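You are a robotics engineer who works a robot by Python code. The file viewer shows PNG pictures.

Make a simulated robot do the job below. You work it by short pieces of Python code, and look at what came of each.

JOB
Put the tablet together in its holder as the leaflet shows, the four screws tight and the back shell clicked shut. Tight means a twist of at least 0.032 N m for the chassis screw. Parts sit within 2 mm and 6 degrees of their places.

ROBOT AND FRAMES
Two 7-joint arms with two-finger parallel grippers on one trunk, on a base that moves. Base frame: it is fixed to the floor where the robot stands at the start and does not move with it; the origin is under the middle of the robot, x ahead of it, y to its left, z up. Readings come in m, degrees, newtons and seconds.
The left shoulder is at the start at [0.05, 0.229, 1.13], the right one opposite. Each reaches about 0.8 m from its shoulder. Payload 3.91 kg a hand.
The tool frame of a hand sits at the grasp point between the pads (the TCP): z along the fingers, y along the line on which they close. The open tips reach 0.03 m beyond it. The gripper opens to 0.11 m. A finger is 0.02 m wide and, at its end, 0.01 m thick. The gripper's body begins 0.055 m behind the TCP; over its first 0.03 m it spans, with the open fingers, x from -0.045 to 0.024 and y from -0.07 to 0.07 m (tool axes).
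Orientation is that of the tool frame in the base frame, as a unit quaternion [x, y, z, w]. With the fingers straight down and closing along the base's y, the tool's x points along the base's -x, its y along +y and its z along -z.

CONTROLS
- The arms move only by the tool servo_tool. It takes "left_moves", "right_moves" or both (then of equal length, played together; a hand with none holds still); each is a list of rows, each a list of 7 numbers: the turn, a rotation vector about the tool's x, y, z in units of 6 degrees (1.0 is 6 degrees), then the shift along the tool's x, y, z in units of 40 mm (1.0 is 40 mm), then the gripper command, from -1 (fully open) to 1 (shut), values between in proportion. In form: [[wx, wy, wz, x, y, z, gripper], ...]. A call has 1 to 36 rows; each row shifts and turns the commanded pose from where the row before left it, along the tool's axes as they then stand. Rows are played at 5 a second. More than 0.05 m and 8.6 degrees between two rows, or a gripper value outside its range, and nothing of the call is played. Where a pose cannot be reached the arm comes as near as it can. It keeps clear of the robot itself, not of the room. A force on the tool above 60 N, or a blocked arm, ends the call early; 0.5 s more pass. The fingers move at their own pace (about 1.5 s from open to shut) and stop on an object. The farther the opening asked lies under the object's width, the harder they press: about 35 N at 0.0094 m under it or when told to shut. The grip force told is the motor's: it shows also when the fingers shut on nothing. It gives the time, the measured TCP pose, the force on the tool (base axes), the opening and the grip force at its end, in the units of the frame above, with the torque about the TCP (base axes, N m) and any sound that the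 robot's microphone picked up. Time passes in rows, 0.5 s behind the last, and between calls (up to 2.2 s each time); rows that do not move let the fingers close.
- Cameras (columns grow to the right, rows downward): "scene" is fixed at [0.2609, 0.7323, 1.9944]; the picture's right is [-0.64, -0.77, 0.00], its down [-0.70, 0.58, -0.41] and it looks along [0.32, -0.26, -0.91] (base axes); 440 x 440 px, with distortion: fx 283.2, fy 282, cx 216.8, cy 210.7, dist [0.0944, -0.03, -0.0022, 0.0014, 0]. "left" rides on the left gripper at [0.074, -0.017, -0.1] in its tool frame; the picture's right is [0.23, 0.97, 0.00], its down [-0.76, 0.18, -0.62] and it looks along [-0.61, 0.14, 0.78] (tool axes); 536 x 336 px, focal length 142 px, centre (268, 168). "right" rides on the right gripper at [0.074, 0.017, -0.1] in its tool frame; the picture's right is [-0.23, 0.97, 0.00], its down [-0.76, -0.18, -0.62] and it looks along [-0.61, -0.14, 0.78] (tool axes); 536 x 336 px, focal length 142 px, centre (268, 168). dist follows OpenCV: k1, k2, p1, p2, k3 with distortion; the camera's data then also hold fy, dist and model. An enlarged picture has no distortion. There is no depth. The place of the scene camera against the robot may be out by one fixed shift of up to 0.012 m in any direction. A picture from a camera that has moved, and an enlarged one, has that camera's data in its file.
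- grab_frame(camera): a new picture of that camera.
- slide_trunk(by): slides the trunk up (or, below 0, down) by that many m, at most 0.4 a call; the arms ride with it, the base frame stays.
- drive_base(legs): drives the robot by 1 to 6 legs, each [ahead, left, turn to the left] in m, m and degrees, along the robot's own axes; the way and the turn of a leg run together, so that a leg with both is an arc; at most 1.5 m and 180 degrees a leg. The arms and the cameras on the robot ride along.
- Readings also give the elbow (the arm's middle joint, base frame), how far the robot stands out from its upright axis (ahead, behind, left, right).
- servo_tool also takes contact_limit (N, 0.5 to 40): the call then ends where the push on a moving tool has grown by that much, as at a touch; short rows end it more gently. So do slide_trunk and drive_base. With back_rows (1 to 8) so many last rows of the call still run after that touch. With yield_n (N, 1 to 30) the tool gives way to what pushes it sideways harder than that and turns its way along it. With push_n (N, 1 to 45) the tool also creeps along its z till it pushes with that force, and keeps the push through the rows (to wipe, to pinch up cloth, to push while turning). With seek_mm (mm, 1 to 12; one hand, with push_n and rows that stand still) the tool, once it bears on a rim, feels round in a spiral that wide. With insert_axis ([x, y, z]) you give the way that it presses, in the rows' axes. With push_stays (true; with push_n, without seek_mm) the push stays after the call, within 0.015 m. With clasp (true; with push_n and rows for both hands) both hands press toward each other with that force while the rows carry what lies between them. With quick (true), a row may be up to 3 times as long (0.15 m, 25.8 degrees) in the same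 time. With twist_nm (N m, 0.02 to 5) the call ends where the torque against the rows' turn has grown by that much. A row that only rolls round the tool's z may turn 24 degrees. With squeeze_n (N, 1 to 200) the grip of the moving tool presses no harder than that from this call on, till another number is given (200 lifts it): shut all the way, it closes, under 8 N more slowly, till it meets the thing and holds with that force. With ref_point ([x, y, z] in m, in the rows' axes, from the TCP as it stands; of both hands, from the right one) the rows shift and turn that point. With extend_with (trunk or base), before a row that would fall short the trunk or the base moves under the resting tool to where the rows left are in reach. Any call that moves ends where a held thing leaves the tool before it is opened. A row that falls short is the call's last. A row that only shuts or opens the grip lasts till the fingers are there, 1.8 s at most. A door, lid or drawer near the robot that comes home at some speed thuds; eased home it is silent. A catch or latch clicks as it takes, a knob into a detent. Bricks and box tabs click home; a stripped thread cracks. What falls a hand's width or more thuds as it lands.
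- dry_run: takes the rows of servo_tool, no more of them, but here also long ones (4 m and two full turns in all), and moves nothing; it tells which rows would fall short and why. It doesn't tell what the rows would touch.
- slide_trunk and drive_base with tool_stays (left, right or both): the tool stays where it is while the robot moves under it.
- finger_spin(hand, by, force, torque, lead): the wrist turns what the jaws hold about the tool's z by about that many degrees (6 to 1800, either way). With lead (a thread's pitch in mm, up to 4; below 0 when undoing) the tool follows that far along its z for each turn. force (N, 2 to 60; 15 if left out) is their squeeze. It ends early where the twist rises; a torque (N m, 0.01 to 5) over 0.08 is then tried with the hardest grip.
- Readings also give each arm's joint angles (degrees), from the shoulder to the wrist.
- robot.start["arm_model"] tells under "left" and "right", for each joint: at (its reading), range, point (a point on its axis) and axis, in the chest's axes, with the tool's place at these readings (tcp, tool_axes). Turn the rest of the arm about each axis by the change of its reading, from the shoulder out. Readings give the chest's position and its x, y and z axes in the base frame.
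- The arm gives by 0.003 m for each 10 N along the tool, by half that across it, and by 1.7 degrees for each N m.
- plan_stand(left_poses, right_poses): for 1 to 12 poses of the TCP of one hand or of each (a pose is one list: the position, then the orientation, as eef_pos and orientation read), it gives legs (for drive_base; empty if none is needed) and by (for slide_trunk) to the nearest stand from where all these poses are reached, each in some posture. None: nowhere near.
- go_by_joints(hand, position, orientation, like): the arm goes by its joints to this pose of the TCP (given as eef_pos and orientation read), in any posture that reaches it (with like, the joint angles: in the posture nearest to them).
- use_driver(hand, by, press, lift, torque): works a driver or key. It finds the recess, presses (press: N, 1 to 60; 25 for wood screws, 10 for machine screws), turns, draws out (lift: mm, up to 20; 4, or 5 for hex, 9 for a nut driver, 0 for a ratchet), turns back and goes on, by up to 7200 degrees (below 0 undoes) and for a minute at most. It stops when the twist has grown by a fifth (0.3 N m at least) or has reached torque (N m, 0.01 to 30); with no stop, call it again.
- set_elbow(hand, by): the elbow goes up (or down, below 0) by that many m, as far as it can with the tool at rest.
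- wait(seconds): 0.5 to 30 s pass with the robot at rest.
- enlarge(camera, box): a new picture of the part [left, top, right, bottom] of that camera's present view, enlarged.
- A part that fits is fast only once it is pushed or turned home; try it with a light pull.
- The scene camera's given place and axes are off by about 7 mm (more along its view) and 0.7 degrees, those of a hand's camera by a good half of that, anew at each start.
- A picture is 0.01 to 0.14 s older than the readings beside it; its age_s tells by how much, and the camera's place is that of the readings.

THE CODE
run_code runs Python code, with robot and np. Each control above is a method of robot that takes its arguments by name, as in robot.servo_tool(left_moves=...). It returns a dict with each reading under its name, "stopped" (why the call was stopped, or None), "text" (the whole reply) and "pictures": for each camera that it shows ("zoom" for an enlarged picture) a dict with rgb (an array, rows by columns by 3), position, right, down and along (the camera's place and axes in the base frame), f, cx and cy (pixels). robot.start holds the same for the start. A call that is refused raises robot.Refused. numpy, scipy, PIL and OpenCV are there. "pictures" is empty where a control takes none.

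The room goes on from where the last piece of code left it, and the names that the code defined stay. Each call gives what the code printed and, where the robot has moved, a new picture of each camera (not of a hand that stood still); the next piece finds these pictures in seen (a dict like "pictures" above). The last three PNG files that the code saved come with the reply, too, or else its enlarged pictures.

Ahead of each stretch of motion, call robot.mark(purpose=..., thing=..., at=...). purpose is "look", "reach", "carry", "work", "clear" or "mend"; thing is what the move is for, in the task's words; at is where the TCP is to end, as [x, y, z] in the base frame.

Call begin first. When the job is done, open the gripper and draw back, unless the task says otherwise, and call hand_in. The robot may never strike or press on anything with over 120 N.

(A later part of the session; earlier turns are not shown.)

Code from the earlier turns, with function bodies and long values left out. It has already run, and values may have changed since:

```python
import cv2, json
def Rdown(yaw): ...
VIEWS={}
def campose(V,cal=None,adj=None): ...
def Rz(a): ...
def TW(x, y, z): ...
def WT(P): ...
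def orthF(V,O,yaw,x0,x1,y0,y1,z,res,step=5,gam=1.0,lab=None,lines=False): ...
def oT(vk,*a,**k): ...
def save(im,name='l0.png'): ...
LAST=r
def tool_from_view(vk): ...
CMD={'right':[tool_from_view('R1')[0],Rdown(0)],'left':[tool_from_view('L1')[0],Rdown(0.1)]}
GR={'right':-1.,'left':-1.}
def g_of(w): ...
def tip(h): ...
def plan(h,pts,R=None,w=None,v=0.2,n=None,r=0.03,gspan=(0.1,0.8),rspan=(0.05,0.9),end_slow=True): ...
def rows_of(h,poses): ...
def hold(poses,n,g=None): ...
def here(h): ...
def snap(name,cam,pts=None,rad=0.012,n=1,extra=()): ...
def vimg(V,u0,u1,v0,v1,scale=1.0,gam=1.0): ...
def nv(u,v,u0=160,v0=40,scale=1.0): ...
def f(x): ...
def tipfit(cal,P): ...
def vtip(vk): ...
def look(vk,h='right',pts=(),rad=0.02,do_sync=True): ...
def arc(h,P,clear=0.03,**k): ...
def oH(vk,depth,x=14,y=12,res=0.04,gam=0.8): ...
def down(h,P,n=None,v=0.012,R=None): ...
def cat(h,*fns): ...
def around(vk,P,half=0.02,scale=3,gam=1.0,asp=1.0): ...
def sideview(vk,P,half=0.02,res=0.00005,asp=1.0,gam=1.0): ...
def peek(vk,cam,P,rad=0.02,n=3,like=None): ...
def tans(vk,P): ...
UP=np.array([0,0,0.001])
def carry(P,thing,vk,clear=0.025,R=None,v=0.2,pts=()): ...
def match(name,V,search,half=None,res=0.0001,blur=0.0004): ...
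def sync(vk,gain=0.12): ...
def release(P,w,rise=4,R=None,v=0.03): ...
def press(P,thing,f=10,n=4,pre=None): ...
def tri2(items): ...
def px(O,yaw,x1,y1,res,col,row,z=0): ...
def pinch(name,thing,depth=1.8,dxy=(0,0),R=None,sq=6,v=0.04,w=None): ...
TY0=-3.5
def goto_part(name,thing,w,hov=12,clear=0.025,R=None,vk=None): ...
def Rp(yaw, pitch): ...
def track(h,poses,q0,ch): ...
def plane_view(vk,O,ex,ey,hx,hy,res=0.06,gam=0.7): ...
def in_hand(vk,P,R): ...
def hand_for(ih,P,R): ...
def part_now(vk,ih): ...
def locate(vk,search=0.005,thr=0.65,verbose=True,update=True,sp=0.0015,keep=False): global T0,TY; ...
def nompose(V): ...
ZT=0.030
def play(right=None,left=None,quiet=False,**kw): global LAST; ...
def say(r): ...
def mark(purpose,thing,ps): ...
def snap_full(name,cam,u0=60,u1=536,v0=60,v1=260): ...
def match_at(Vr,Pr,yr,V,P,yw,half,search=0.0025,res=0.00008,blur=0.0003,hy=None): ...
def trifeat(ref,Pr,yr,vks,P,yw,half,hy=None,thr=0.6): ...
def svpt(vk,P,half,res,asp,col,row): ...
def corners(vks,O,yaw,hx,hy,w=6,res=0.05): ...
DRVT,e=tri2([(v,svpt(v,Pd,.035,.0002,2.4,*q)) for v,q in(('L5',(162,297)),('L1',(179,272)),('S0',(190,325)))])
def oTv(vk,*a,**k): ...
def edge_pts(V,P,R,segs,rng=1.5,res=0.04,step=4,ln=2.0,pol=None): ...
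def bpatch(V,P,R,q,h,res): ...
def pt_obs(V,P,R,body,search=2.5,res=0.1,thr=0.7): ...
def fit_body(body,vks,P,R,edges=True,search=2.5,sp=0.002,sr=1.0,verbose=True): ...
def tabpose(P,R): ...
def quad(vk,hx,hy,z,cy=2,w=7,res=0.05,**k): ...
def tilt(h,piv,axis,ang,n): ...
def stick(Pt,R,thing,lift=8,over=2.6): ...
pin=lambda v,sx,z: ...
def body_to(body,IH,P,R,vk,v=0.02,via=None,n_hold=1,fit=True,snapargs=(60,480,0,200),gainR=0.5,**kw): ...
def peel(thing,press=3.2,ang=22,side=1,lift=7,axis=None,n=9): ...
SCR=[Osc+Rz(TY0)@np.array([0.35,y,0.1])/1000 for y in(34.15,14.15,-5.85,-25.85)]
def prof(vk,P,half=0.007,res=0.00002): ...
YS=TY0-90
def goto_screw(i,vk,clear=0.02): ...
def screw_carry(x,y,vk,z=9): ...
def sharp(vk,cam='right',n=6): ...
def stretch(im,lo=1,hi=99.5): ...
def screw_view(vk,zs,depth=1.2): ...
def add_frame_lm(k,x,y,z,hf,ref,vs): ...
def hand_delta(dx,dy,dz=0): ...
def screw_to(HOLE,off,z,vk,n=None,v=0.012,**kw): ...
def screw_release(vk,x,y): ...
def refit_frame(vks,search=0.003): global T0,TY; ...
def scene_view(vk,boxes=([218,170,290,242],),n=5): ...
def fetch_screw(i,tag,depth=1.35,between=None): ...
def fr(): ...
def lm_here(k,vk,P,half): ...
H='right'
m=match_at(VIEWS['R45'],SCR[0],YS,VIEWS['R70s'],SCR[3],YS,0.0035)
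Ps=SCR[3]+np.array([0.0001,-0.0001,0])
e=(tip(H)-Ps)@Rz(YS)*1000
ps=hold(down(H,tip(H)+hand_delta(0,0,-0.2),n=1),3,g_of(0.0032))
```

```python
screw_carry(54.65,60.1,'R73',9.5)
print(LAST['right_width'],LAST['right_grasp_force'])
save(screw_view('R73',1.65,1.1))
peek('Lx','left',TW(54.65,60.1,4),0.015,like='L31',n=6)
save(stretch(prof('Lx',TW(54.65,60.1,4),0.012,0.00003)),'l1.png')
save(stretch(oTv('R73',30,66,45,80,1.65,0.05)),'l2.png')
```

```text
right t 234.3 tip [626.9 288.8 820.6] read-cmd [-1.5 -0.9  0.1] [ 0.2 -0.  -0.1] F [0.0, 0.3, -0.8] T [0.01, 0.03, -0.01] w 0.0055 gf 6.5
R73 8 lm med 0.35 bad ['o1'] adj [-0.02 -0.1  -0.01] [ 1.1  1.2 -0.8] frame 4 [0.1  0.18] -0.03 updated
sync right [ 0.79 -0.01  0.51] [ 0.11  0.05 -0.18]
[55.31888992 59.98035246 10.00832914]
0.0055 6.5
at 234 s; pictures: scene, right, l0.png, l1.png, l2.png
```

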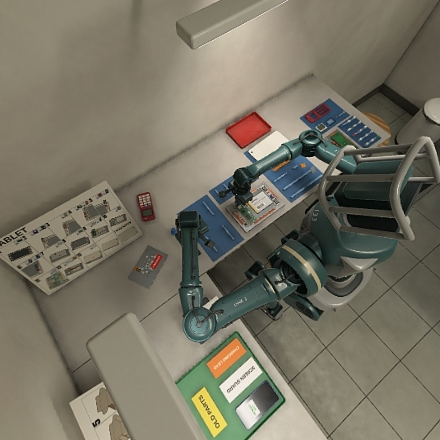

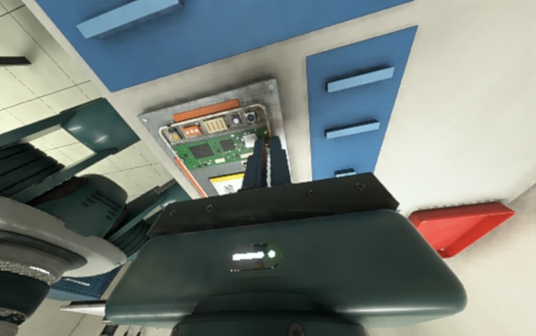

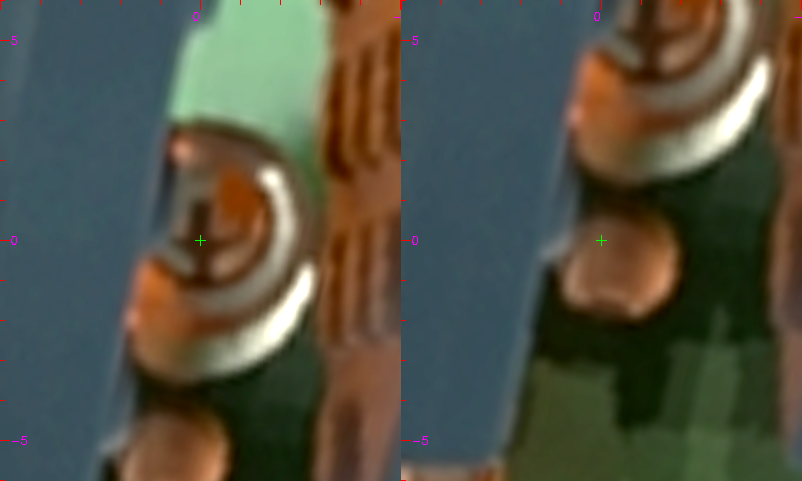

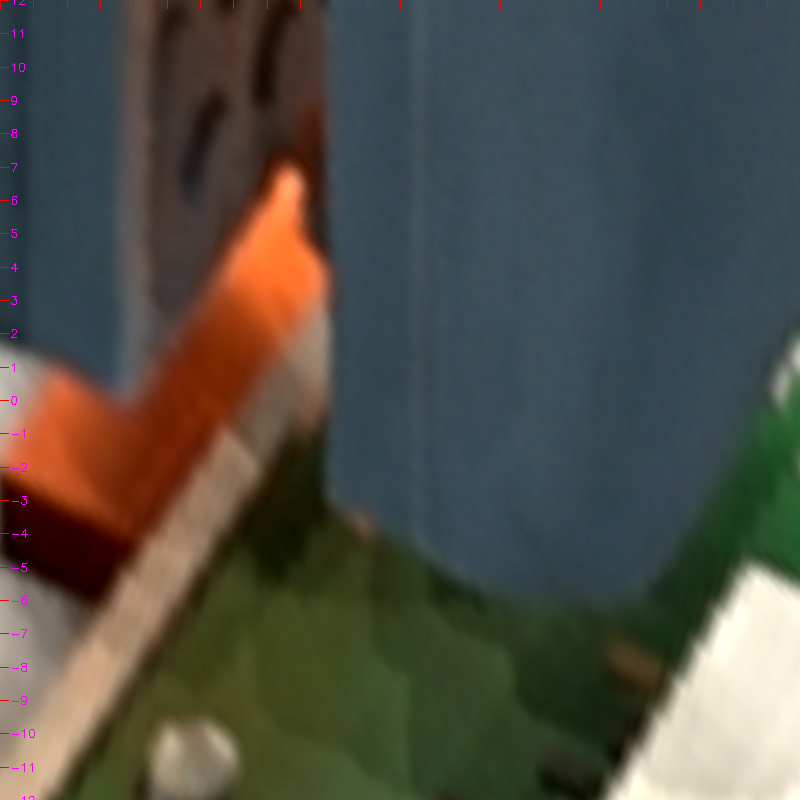

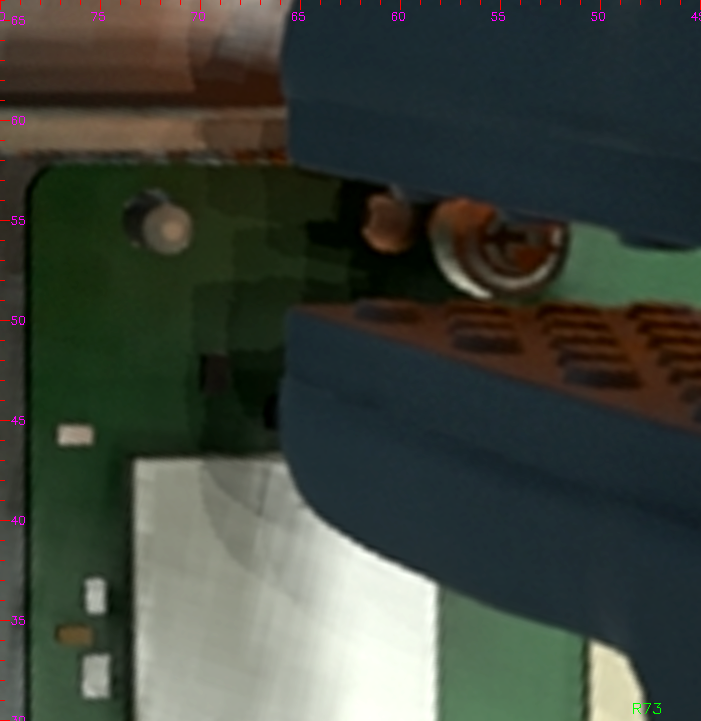

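```python
HOLE=tip(H)+hand_delta(-0.55,-0.45); OFF=(0.35,-0.3); print(WT(HOLE))
r=screw_to(HOLE,OFF,6.6,'R74',n=2)
save(screw_view('R74',1.65,1.1))
```

```text
[54.86897048 60.53041828 10.00862799]
right t 235.2 tip [627.6 289.7 817.7] read-cmd [-2.4 -0.4 -0.3] [ 0.2  0.1 -0.1] F [0.3, 1.2, 0.6] T [-0.01, -0.02, -0.01] w 0.0055 gf 7.3
R74 8 lm med 0.45 bad ['bNL'] adj [-0.   -0.08  0.01] [-0.   2.5 -0.2] frame 4 [0.   0.04] -0.01 
sync right [-0.82  0.03  0.28] [ 0.13  0.03 -0.12]
 screw-hole (hand axes) 0.03 -0.82 z 6.88
at 235 s; pictures: scene, right, l0.png
```

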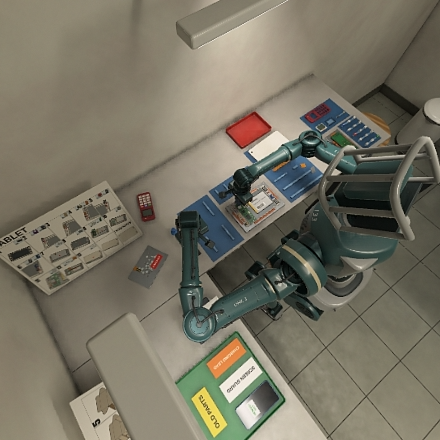

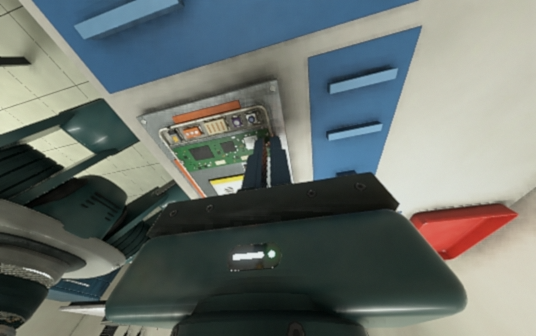

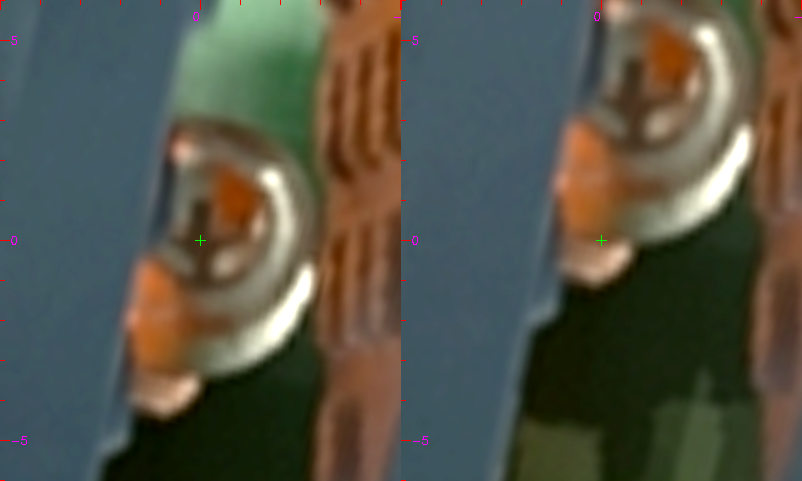

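```python
a=tip(H); tg=HOLE-hand_delta(0.35,-0.15); tg[2]=a[2]-0.0006
Pt=tg.copy(); Pt[2]=T0[2]+0.0047
ps=hold(down(H,tg,n=1),1); ps=ps+[(Pt-ps[-1][1][:,2]*ZT,ps[-1][1],ps[-1][2])]*2
r=play(ps)
snap_full('R75',H,20,536,0,200); locate('R75',update=False); sync('R75',0.0)
e=(tip(H)+hand_delta(*OFF)-HOLE); print(' screw-hole (hand axes)',round(-e@CMD[H][1][:,0]*1000,2),round(e@CMD[H][1][:,1]*1000,2),'z',WT(tip(H))[2].round(2))
save(screw_view('R75',1.65,1.1))
```

```text
right t 236.2 tip [627.4 289.7 815.8] read-cmd [-0.6 -0.   0.5] [ 0.1  0.1 -0.1] F [-1.6, -0.5, 0.8] T [-0.05, 0.03, -0.01] w 0.0051 gf 6.9
R75 7 lm med 0.45 bad [] adj [ 0.01 -0.04  0.07] [1.2 1.2 0.1] frame 4 [0.11 0.21] 0.0 
sync right [-0.14 -0.07 -0.45] [ 0.13  0.12 -0.13]
 screw-hole (hand axes) 0.08 -0.28 z 4.25
at 236 s; pictures: scene, l0.png
```

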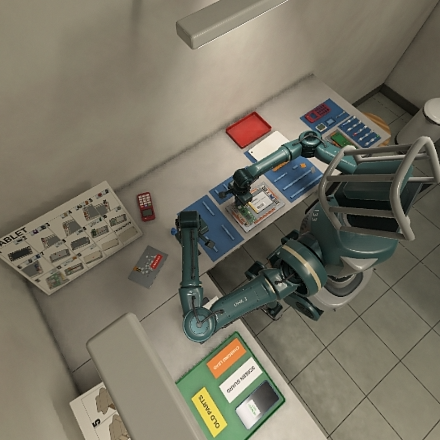

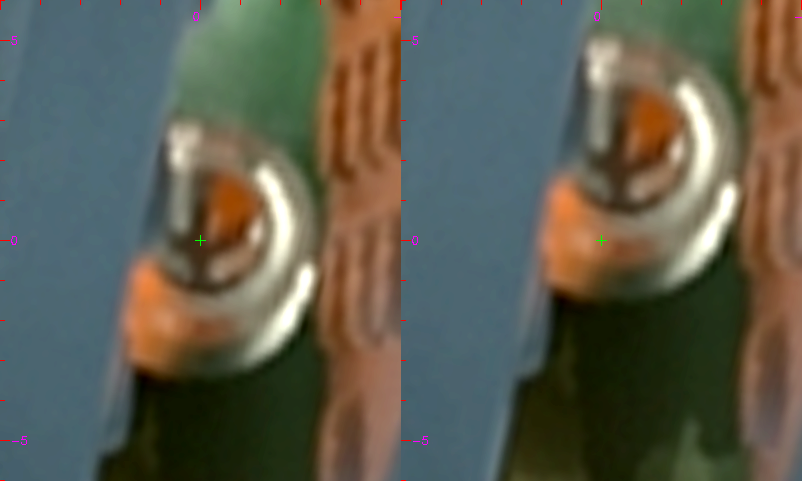

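```python
screw_release('R76',54.65,60.1)
```

```text
right t 237.2 tip [627.3 289.7 821.3] read-cmd [-1.2 -1.1 -0.3] [ 0.1  0.1 -0.1] F [-0.7, 0.1, -0.4] T [0.04, 0.0, -0.01] w 0.0087 gf 0.0
R76 7 lm med 0.5 bad [] adj [ 0.01 -0.08 -0.02] [ 0.3  1.8 -0.5] frame 4 [0.07 0.23] 0.02 
sync right [ 0.75 -0.23 -0.24] [ 0.09  0.12 -0.07]
at 237 s; pictures: scene, right, l0.png
```

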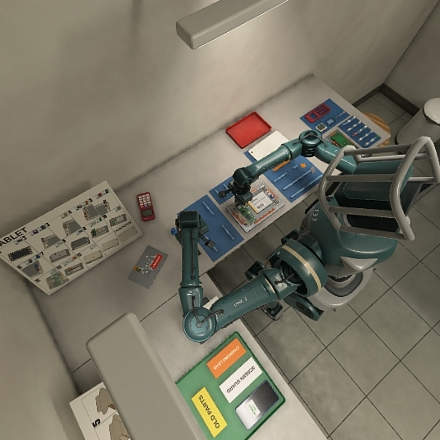

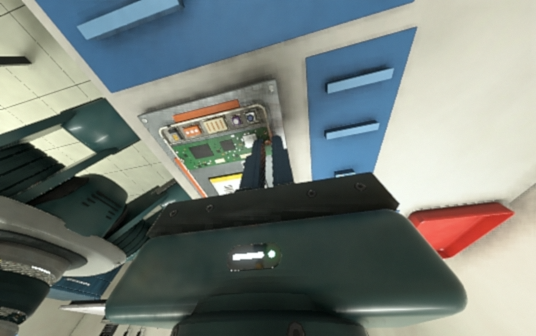

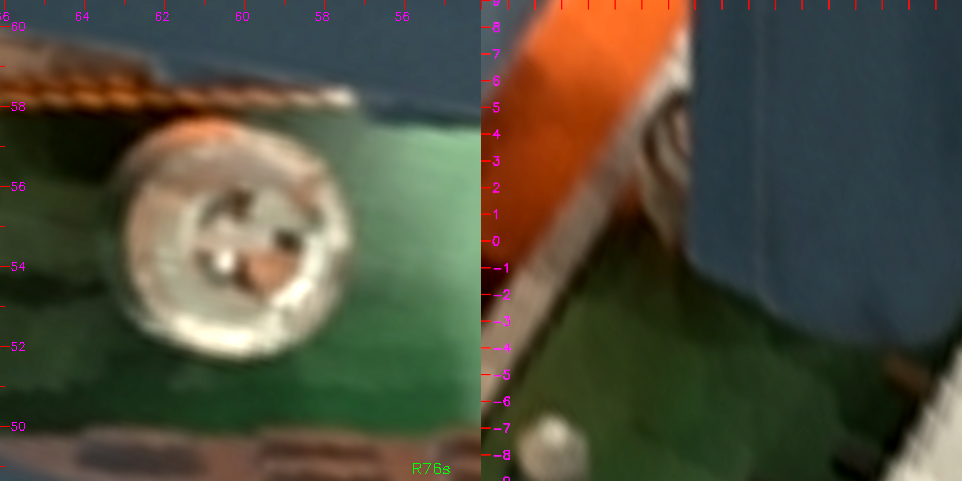

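```python
print(tip('left'),GR['left'],DRVT)
snap_full('L33','left',20,536,0,260); locate('L33',update=False); print(vtip('L33')[0])
save(vimg(VIEWS['L33'],20,536,0,260,0.5))
save(stretch(around('L33',DRVT-np.array([0,0,0.05]),0.05,1.6)),'l1.png')
```

```text
[0.57511198 0.57876863 0.94052139] 0.509090909090909 [0.57432613 0.57979366 0.9281651 ]
L33 10 lm med 0.66 bad [] adj [-0.03  0.05 -0.09] [-0.1 -0.6 -0. ] frame 4 [-0.05  0.29] 0.01 
[0.57516522 0.57891608 0.94023019]
at 237 s; pictures: l0.png, l1.png
```

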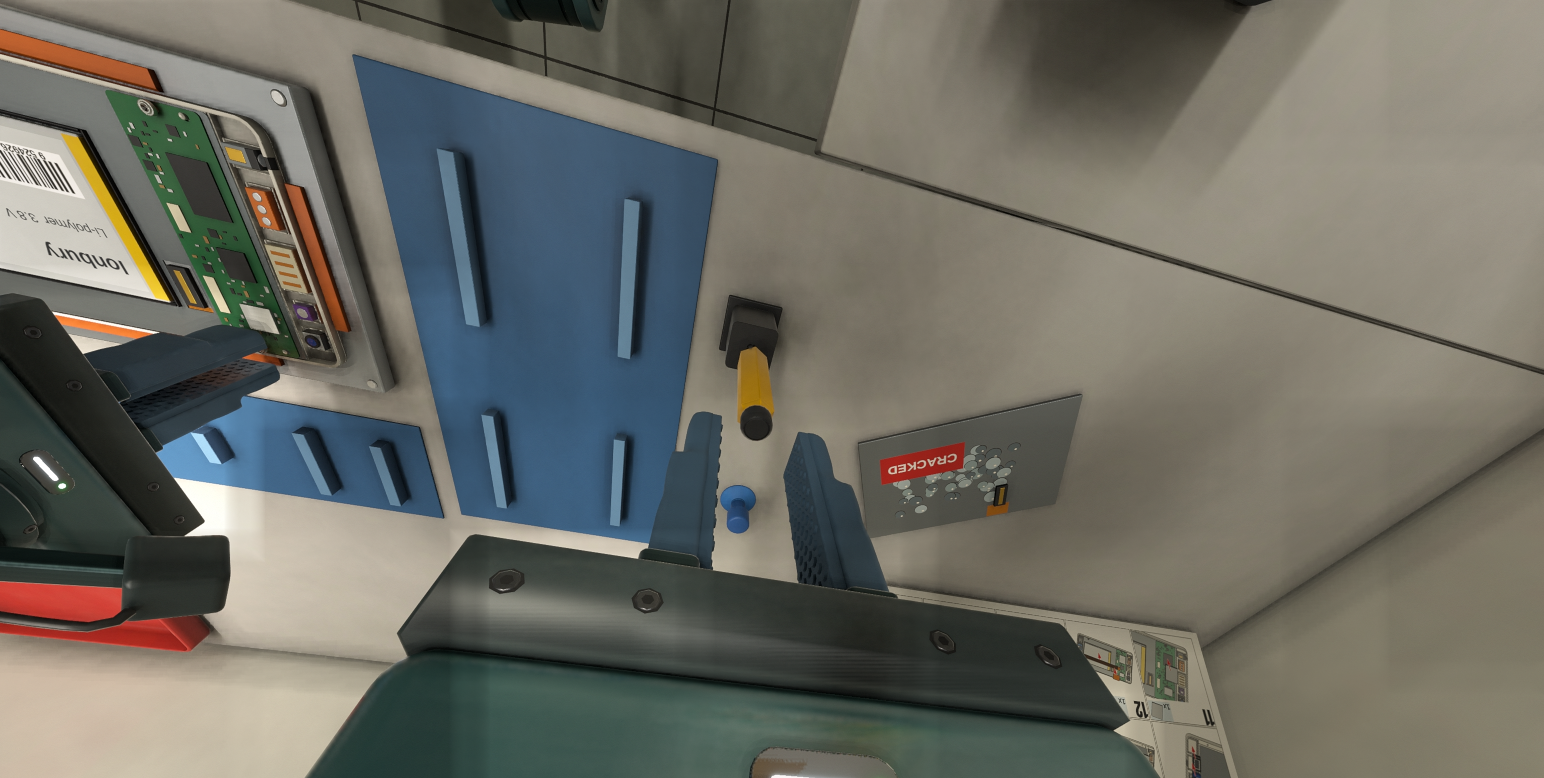

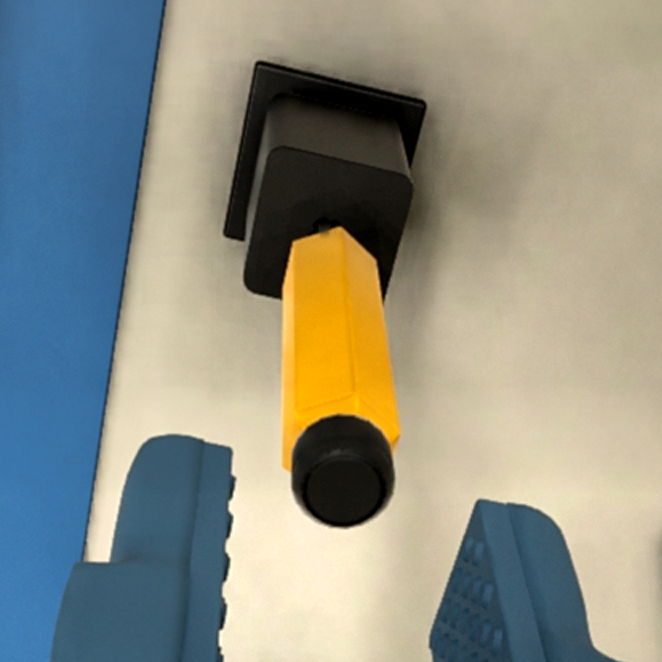

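```python
a=[stretch(orthF(VIEWS['L33'],np.r_[DRVT[:2],0],TY0,-18,18,-14,14,z,0.08)) for z in (928.2,918,845,830)]
save(np.hstack(a))
peek('Rx','right',DRVT-np.array([0,0,0.06]),0.07,like='R76',n=3)
save(stretch(prof('Rx',np.r_[DRVT[:2],0.86],0.075,0.00016)),'l1.png')
print(campose(VIEWS['Rx'])[1],campose(VIEWS['L33'])[1])
```

```text
[0.64981688 0.36298485 0.95822976] [0.49632361 0.56085626 1.07613068]
at 237 s; pictures: l0.png, l1.png
```

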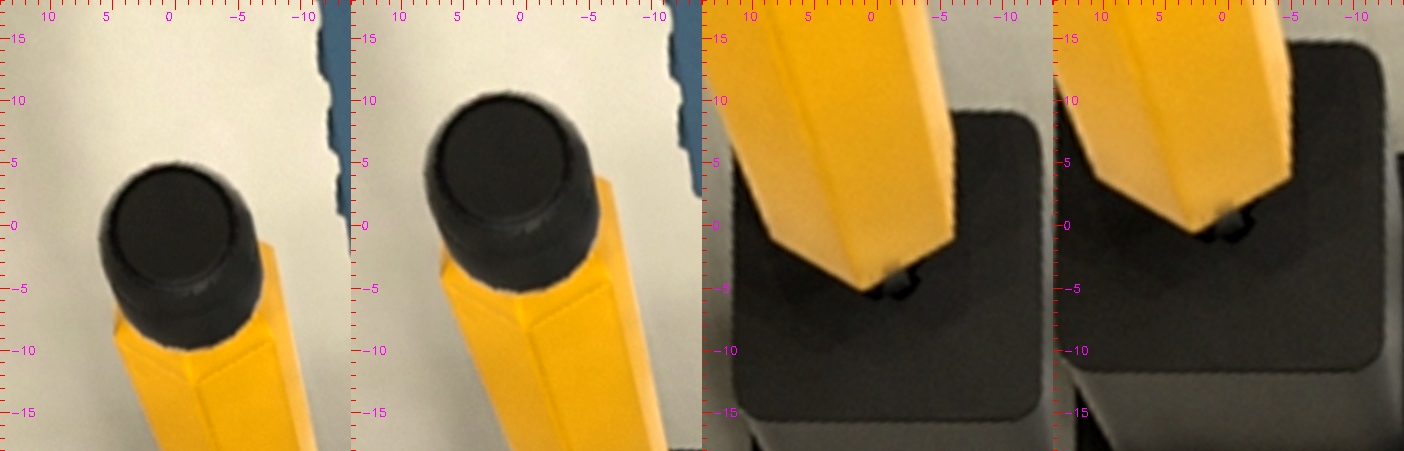

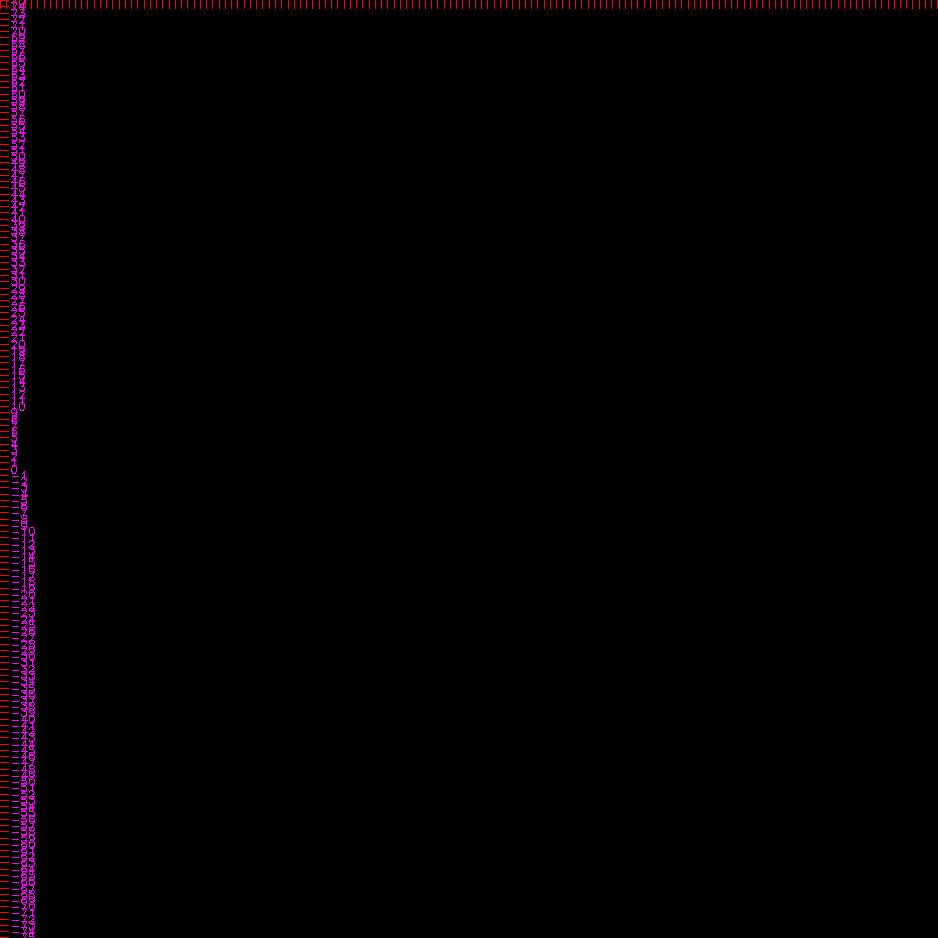

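```python
sync('L33',0.2)
DAX=DRVT+Rz(TY0)@np.array([0,0.00035,0])
a=tip('right')
pr=plan('right',[[a[0],a[1],0.86],[0.522,-0.107,0.86],[0.522,-0.107,0.84]],R=Rdown(TY0),w=0.034,v=0.18,r=0.04,rspan=(0.1,0.9),gspan=(0.3,0.8))
pl=plan('left',[np.r_[DAX[:2],0.935],np.r_[DAX[:2],0.872]],R=Rdown(TY0),n=12,r=0.004)
n=len(pr)+1; pr=hold(pr,1); pl=hold(pl,n-len(pl)); print(n)
d=robot.dry_run(right_moves=rows_of('right',pr),left_moves=rows_of('left',pl)); print(d['text'][:400])
mark('reach','screwdriver',pl); r=play(pr,pl)
snap_full('L34','left',20,536,0,260); locate('L34',update=False); sync('L34',0.1); print((tip('left')-DAX)@Rz(TY0)*1000)
snap_full('R77','right',20,536,0,260); locate('R77',update=False); sync('R77',0.2)
save(vimg(VIEWS['L34'],160,400,40,240,1.0))
save(vimg(VIEWS['R77'],20,536,0,260,0.5),'l1.png')
```

```text
sync left [ 0.05  0.15 -0.29] [ 0.07 -0.04 -0.08]
28
every row is in reach
right t 242.9 tip [ 522. -107.  840.] read-cmd [-1.4 -1.4 -0.3] [ 0.   0.3 -0.2] F [0.2, -0.4, -0.1] T [0.03, 0.0, -0.03] w 0.0333 gf 0.0
left t 242.9 tip [574.3 580.1 872. ] read-cmd [-1.6 -0.5 -1.1] [ 0.2  0.1 -0.1] F [0.0, -0.2, 0.9] T [-0.02, 0.01, -0.01] w 0.0266 gf 0.1
L34 11 lm med 1.26 bad [] adj [ 0.01  0.08 -0.06] [ 0.6 -0.2  0.7] frame 4 [-0.01  0.29] 0.02 
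sync left [-0.09 -0.37  0.96] [ 0.23 -0.04 -0.09]
[ -0.06405733  -0.37854249 -55.20364879]
R77 10 lm med 0.94 bad ['mM4', 'fspkA'] adj [ 0.1  -0.08  0.17] [-0.8 -0.3 -0.6] frame 2 [-0.32  0.62] -0.01 
sync right [-0.72 -0.43 -0.45] [ 0.09  0.08 -0.15]
at 243 s; pictures: scene, right, left, l0.png, l1.png
```

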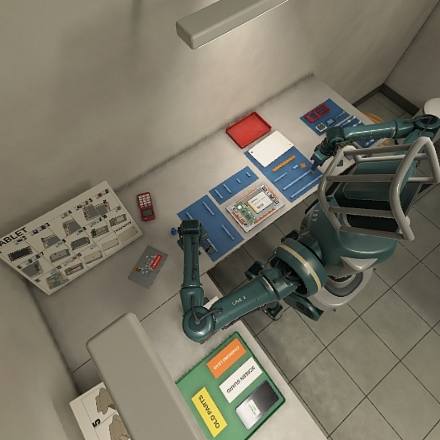

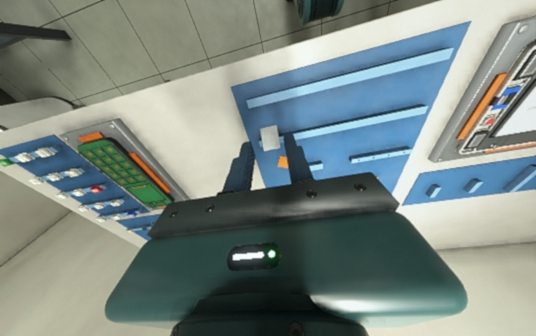

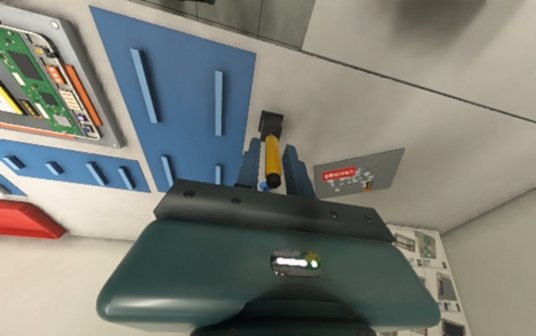

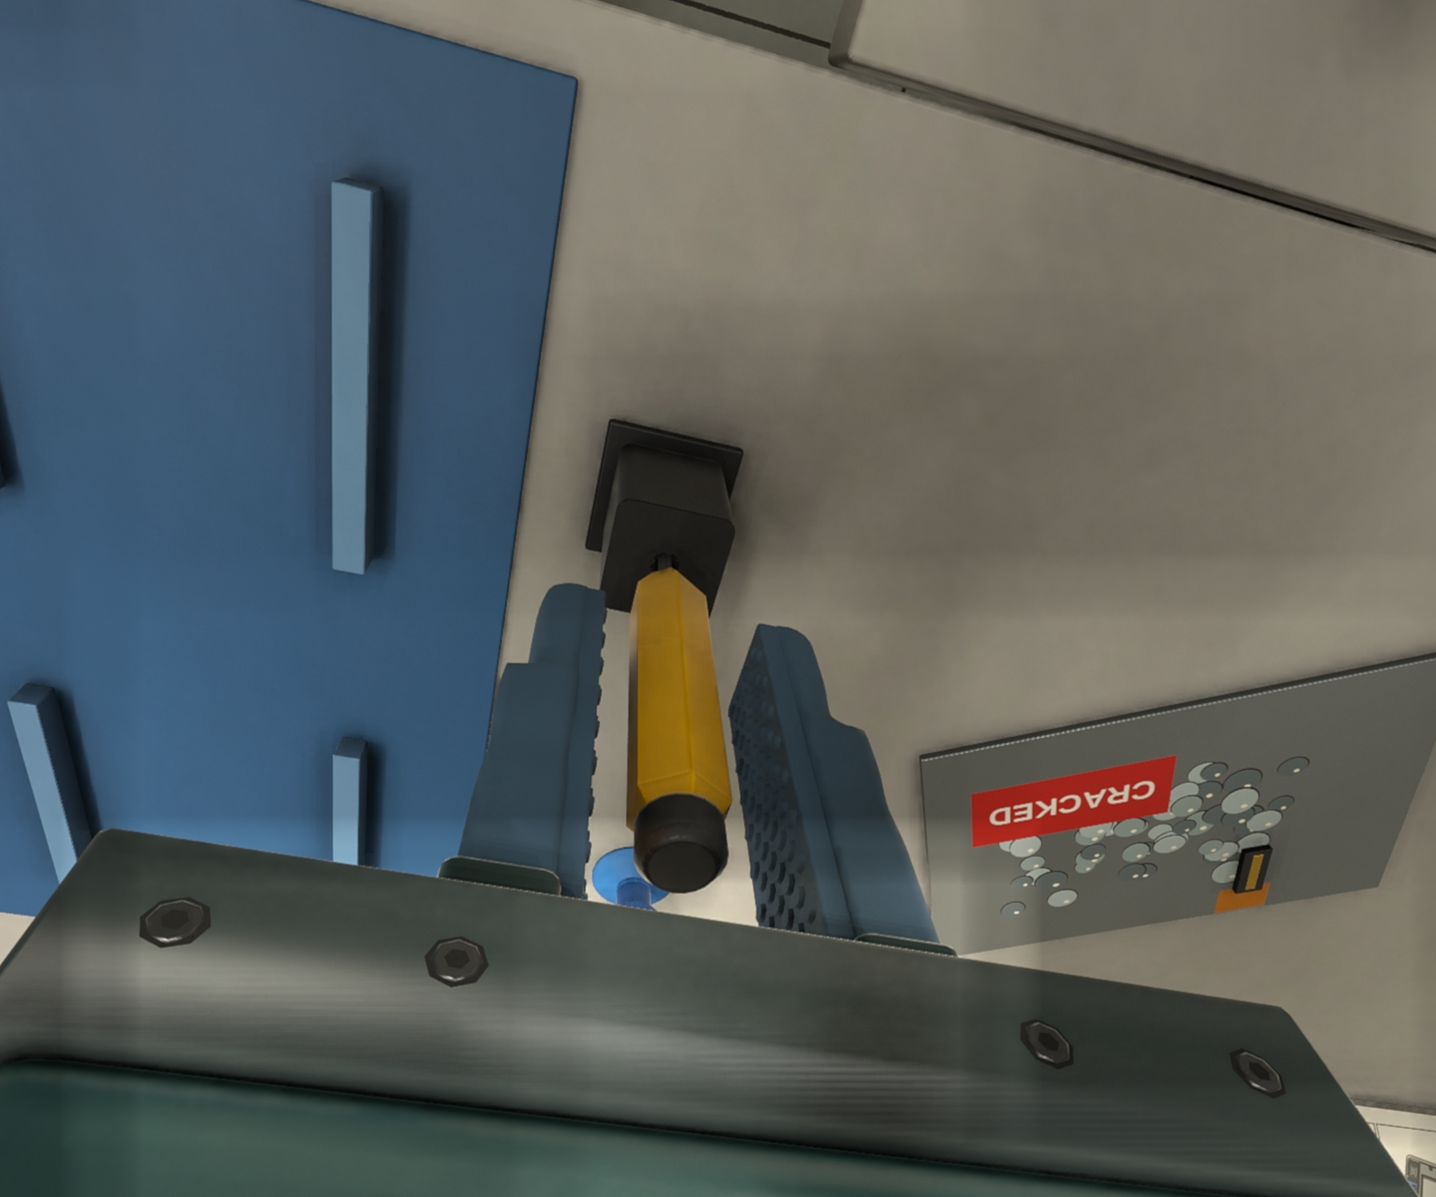

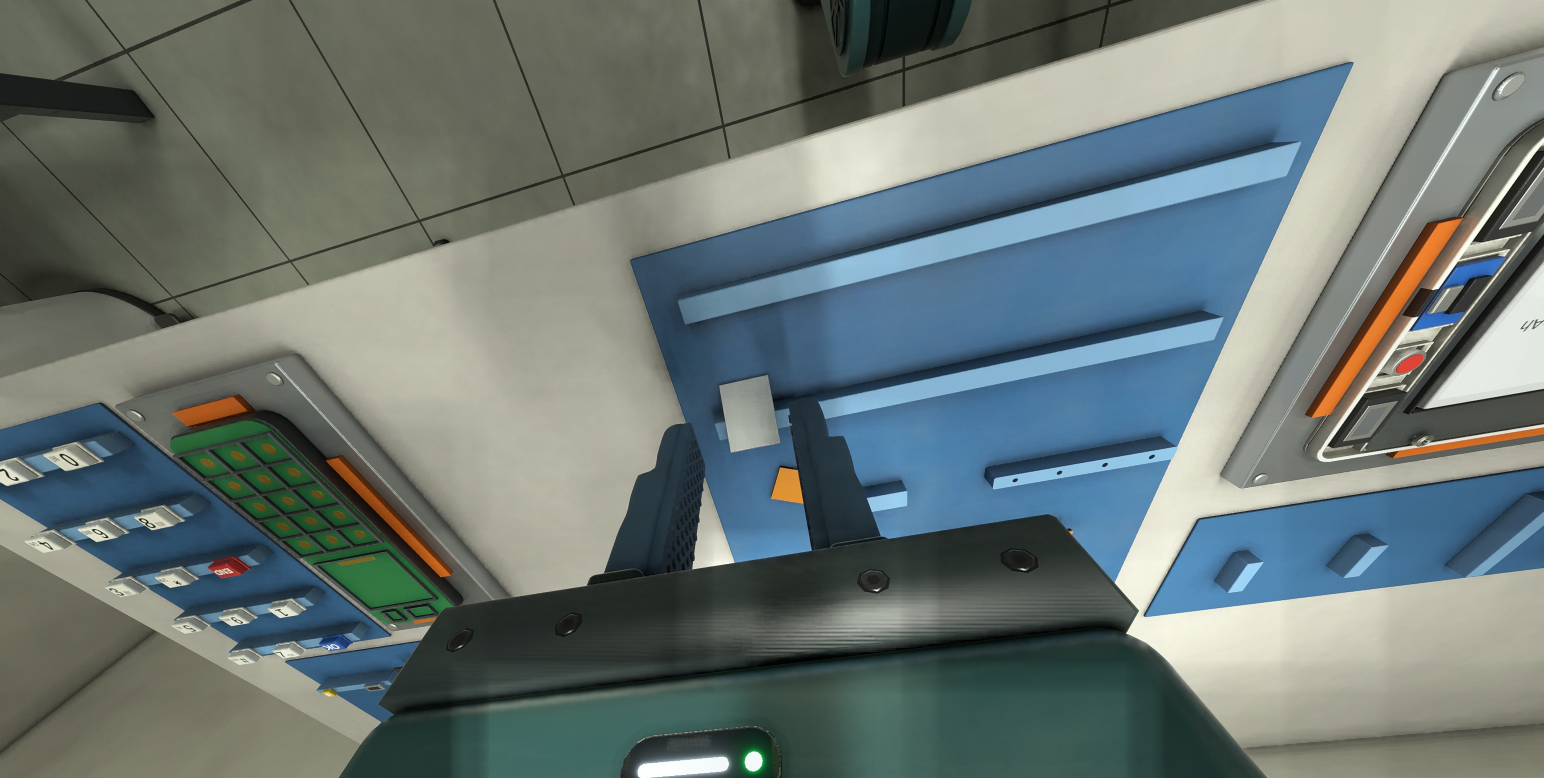

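```python
a=[stretch(orthF(VIEWS['L34'],np.r_[DAX[:2],0],TY0,-18,18,-14,14,z,0.08)) for z in (928.2,918,853,835)]
b=[stretch(orthF(VIEWS['L33'],np.r_[DAX[:2],0],TY0,-18,18,-14,14,z,0.08)) for z in (928.2,918,853,835)]
save(np.vstack([np.hstack(a),np.hstack(b)]))
```

```text
at 243 s; pictures: l0.png
```

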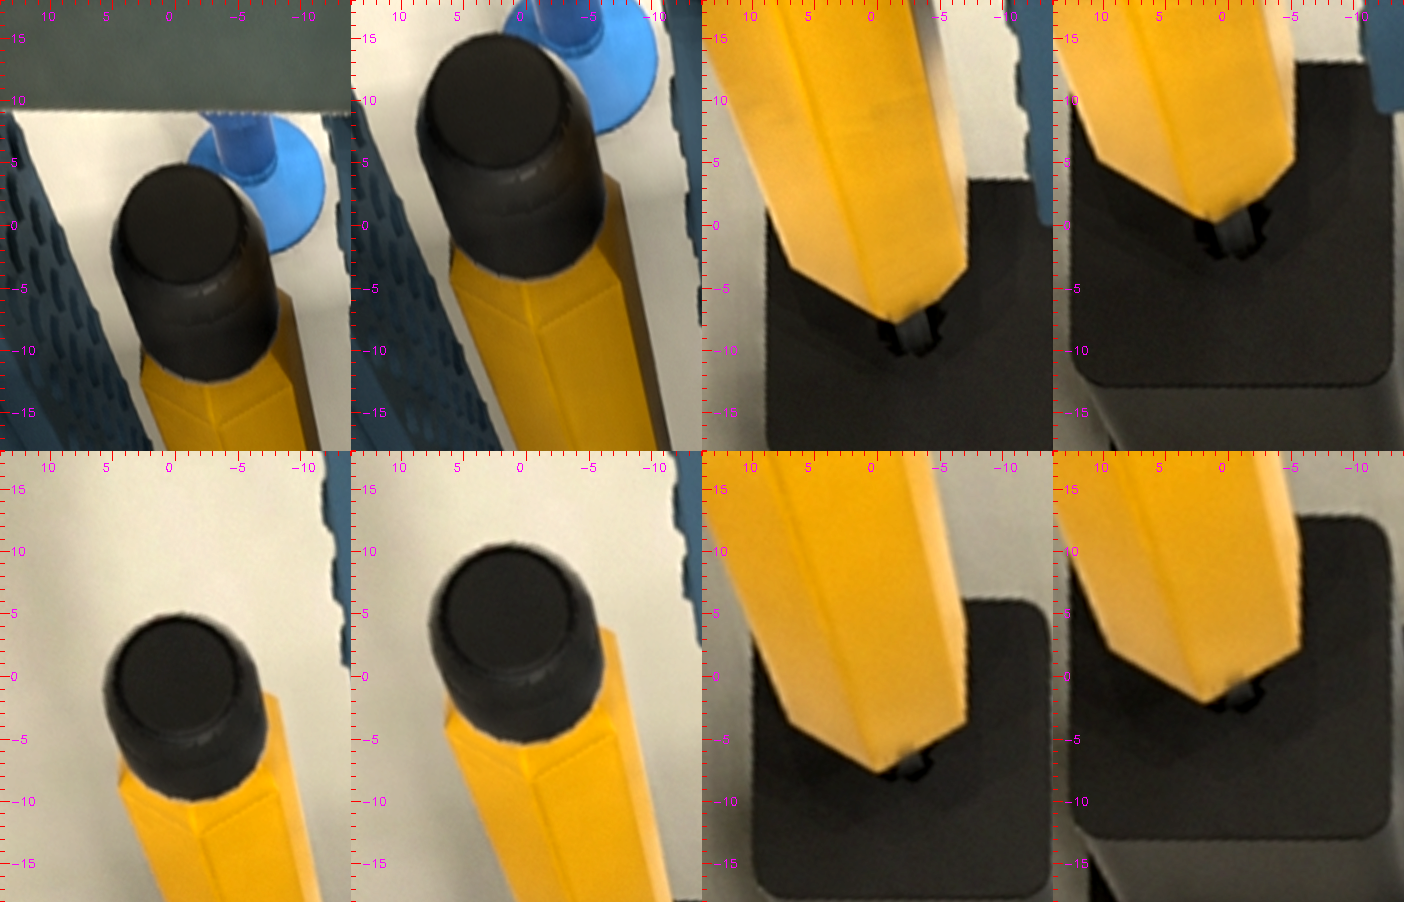

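```python
H='left'
ps=hold(here(H),1,1.0)[1:]; r=play(left=ps,squeeze_n=200)
snap_full('L35','left',20,536,0,260); locate('L35',update=False); sync('L35',0.1); print((tip('left')-DAX)@Rz(TY0)*1000)
DRV_HOME=vtip('L35'); 
assert 0.009<r['left_width']<0.016
a=tip(H); Pt=TW(54.65,-60.1,0); Pt[2]=0.915
ps=cat(H,lambda:plan(H,[a+45*UP],v=0.06),lambda:hold(plan(H,[[a[0],a[1],0.935],[Pt[0],Pt[1],0.935],Pt],R=Rdown(TY),r=0.025,v=0.18),1))
print(len(ps)); d=robot.dry_run(left_moves=rows_of('left',ps)); print(d['text'][:300])
mark('carry','screwdriver',ps); r=play(left=ps)
snap_full('L36','left',20,536,0,260); locate('L36'); sync('L36',0.2); print(WT(tip(H)))
peek('Rx','right',TW(54.65,-60.1,25),0.035,like='R77',n=4)
save(stretch(prof('Rx',TW(54.65,-60.1,25),0.03,0.00007)),'l1.png')
save(vimg(VIEWS['L36'],200,380,40,200,1.0))
```

```text
left t 243.7 tip [574.3 579.8 873. ] read-cmd [-1.6 -0.2 -2.2] [ 0.2  0.1 -0. ] F [0.5, 0.3, 0.3] T [0.01, 0.02, 0.02] w 0.0131 gf 35.2
L35 11 lm med 1.28 bad [] adj [ 0.01  0.08 -0.07] [ 0.5 -0.2  0.7] frame 4 [-0.02  0.29] 0.01 
sync left [ 0.   -0.01 -0.01] [ 0.21 -0.02 -0.08]
[ -0.06099749  -0.3841887  -55.21401807]
26
every row is in reach
left t 249.2 tip [619.7 169.  915. ] read-cmd [-0.8 -2.1 -3.4] [ 0.2  0.1 -0.1] F [0.5, 0.6, -0.7] T [0.02, -0.01, 0.01] w 0.0131 gf 34.5
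L36 26 lm med 0.64 bad ['fspkB'] adj [-0.14  0.08 -0.05] [-0.4 -0.1  0.6] frame 8 [-0.21  0.52] -0.07 updated
sync left [-0.87 -0.61 -2.76] [ 0.14  0.03 -0.09]
[ 54.12742808 -61.20197827 101.13724236]
at 249 s; pictures: scene, left, l1.png, l0.png
```

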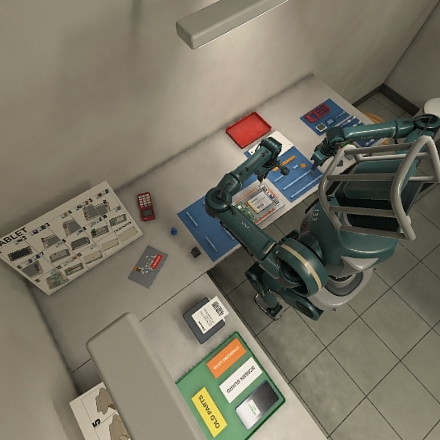

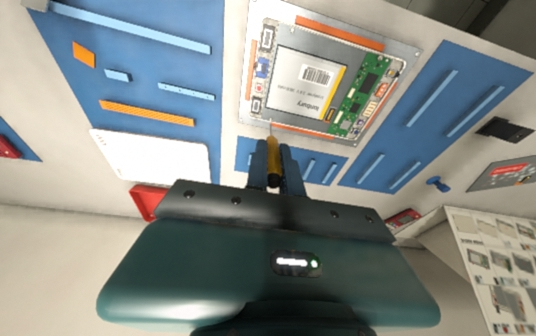

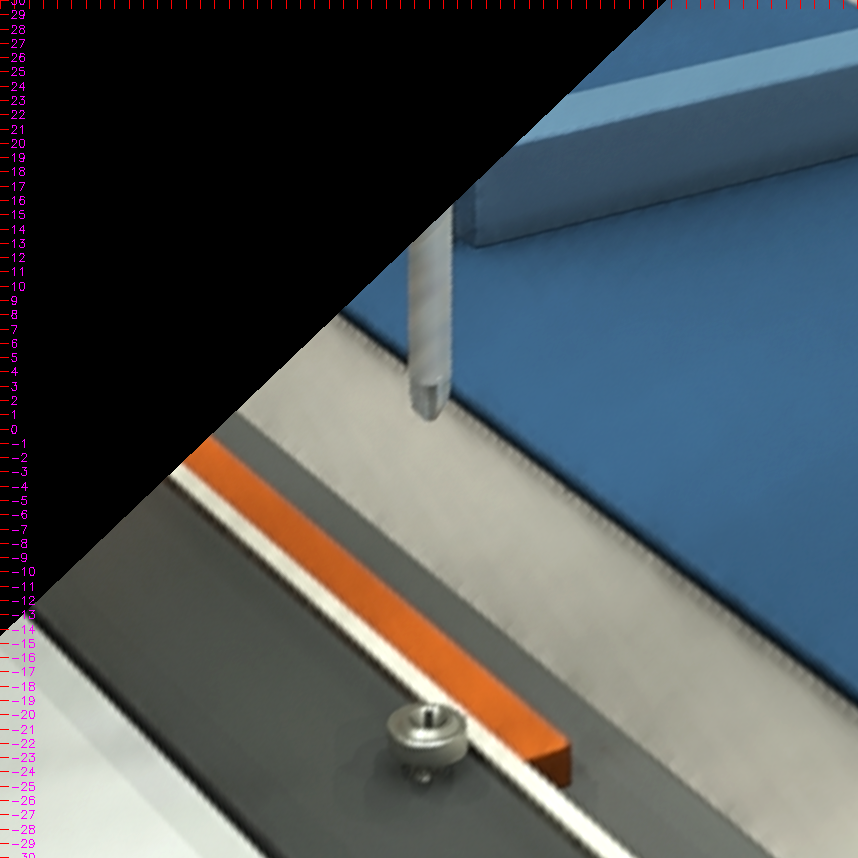

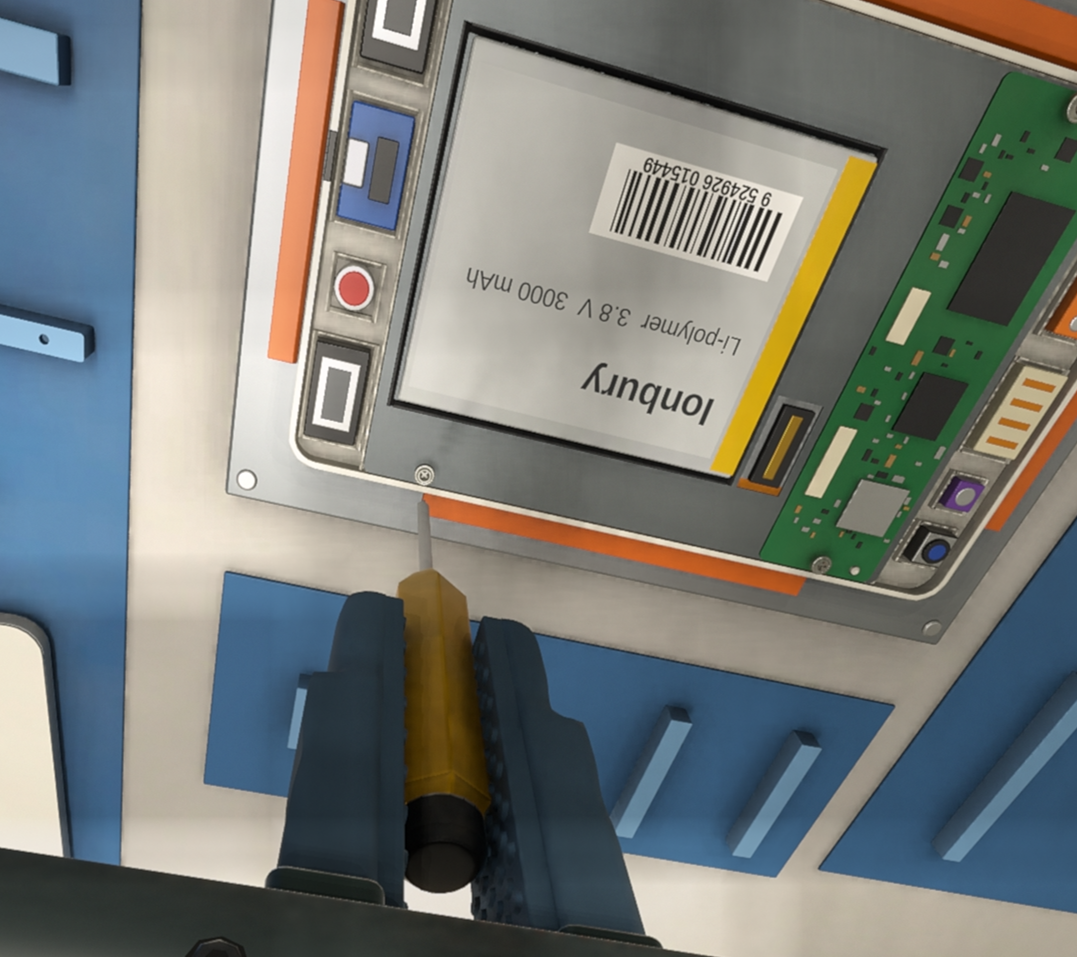

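```python
def profpt(vk,P,half,res,col,row):
    c=campose(VIEWS[vk])[1]; d=P-c; d[2]=0; d/=np.linalg.norm(d); rt=np.cross(d,[0,0,1.])
    return P+(-half+col*res)*rt+(half-row*res)*np.array([0,0,1.])
P25=TW(54.65,-60.1,25)
tR=profpt('Rx',P25,0.03,0.00007,429.5,419); sR=profpt('Rx',P25,0.03,0.00007,428,718)
peek('Lx','left',TW(54.65,-60.1,15),0.02,like='L36',n=6)
a=stretch(orthF(VIEWS['Lx'],T0,TY,47,61,-67,-53,25.5,0.03,step=1)); b=stretch(orthF(VIEWS['Lx'],T0,TY,47,61,-67,-53,4.4,0.03,step=1))
save(np.hstack([a,b]))
print(WT(tR),WT(sR))
```

```text
[ 54.70610255 -60.13282536  25.67      ] [ 54.61547536 -60.07979978   4.74      ]
at 249 s; pictures: l0.png
```

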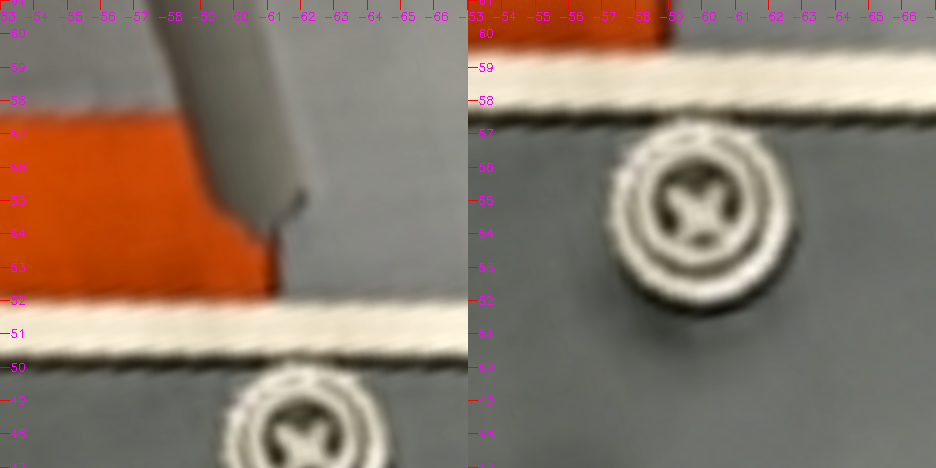

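```python
X,e=tri2([('Rx',tR),('Lx',TW(54.3,-60.85,25.5))]); print(WT(X),e)
S,e=tri2([('Rx',sR),('Lx',TW(54.8,-59.9,4.4))]); print(WT(S),e)
Pt,Rt=tool_from_view('L36'); DT=Rt.T@(X-(S-TW(54.75,-59.95,4.6))*[0,0,0]-Pt); print('driver tip in tool',DT*1000)
def dtip(h='left'): return CMD[h][0]+CMD[h][1]@DT
def to_screw(S,gap=5,clear=0.0,v=0.1,R=None):
    R=Rdown(TY) if R is None else R
    tg=S+gap*UP-R@DT+R[:,2]*ZT
    return hold(arc(H,tg,clear=clear,R=R,v=v) if clear else plan(H,[tg],R=R,v=v),1)
def drv_view(vk,x,y,zs=4.5,right=True):
    snap_full(vk,'left',20,536,0,230); locate(vk); sync(vk,0.2); d=WT(dtip()); print(' driver tip',d.round(2),'lean',np.degrees(CMD[H][1][:2,2]).round(2))
    peek('Lx','left',TW(x,y,8),0.015,like=vk,n=6)
    ims=[stretch(orthF(VIEWS['Lx'],T0,TY,x-7,x+7,y-7,y+7,z,0.03,step=1)) for z in (d[2],zs)]
    if right:
        peek('Rx','right',TW(x,y,6),0.012,like='R77',n=6)
        if len(VIEWS['Rx']['tiles']): ims.append(cv2.resize(stretch(prof('Rx',TW(x,y,5),0.007,0.00003)),ims[0].shape[1::-1]))
    save(np.hstack(ims))
ps=to_screw(S,5,v=0.04); mark('reach','screw (step 10)',ps); play(left=ps)
drv_view('L37',54.65,-60.1)
```

```text
[ 54.13144553 -60.92897528  26.07939753] [0.1, 0.04]
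[ 54.71388652 -59.92460475   4.64655454] [0.01, 0.0]
driver tip in tool [-5.16833270e-02  9.66261864e-02  1.05058261e+02]
left t 250.3 tip [619.4 169.5 895.8] read-cmd [-2.5  0.8 -0.3] [0.2 0.1 0. ] F [1.0, 0.3, -0.3] T [-0.01, -0.02, 0.02] w 0.0131 gf 34.5
L37 26 lm med 0.63 bad ['fspkB'] adj [-0.07  0.18 -0.11] [-0.7 -1.8 -0.5] frame 8 [-0.    0.05] -0.0 updated
sync left [-0.6   0.68  1.02] [ 0.14  0.01 -0.03]
 driver tip [ 54.08 -59.3   10.67] lean [-0.    0.03]
at 250 s; pictures: scene, left, l0.png
```

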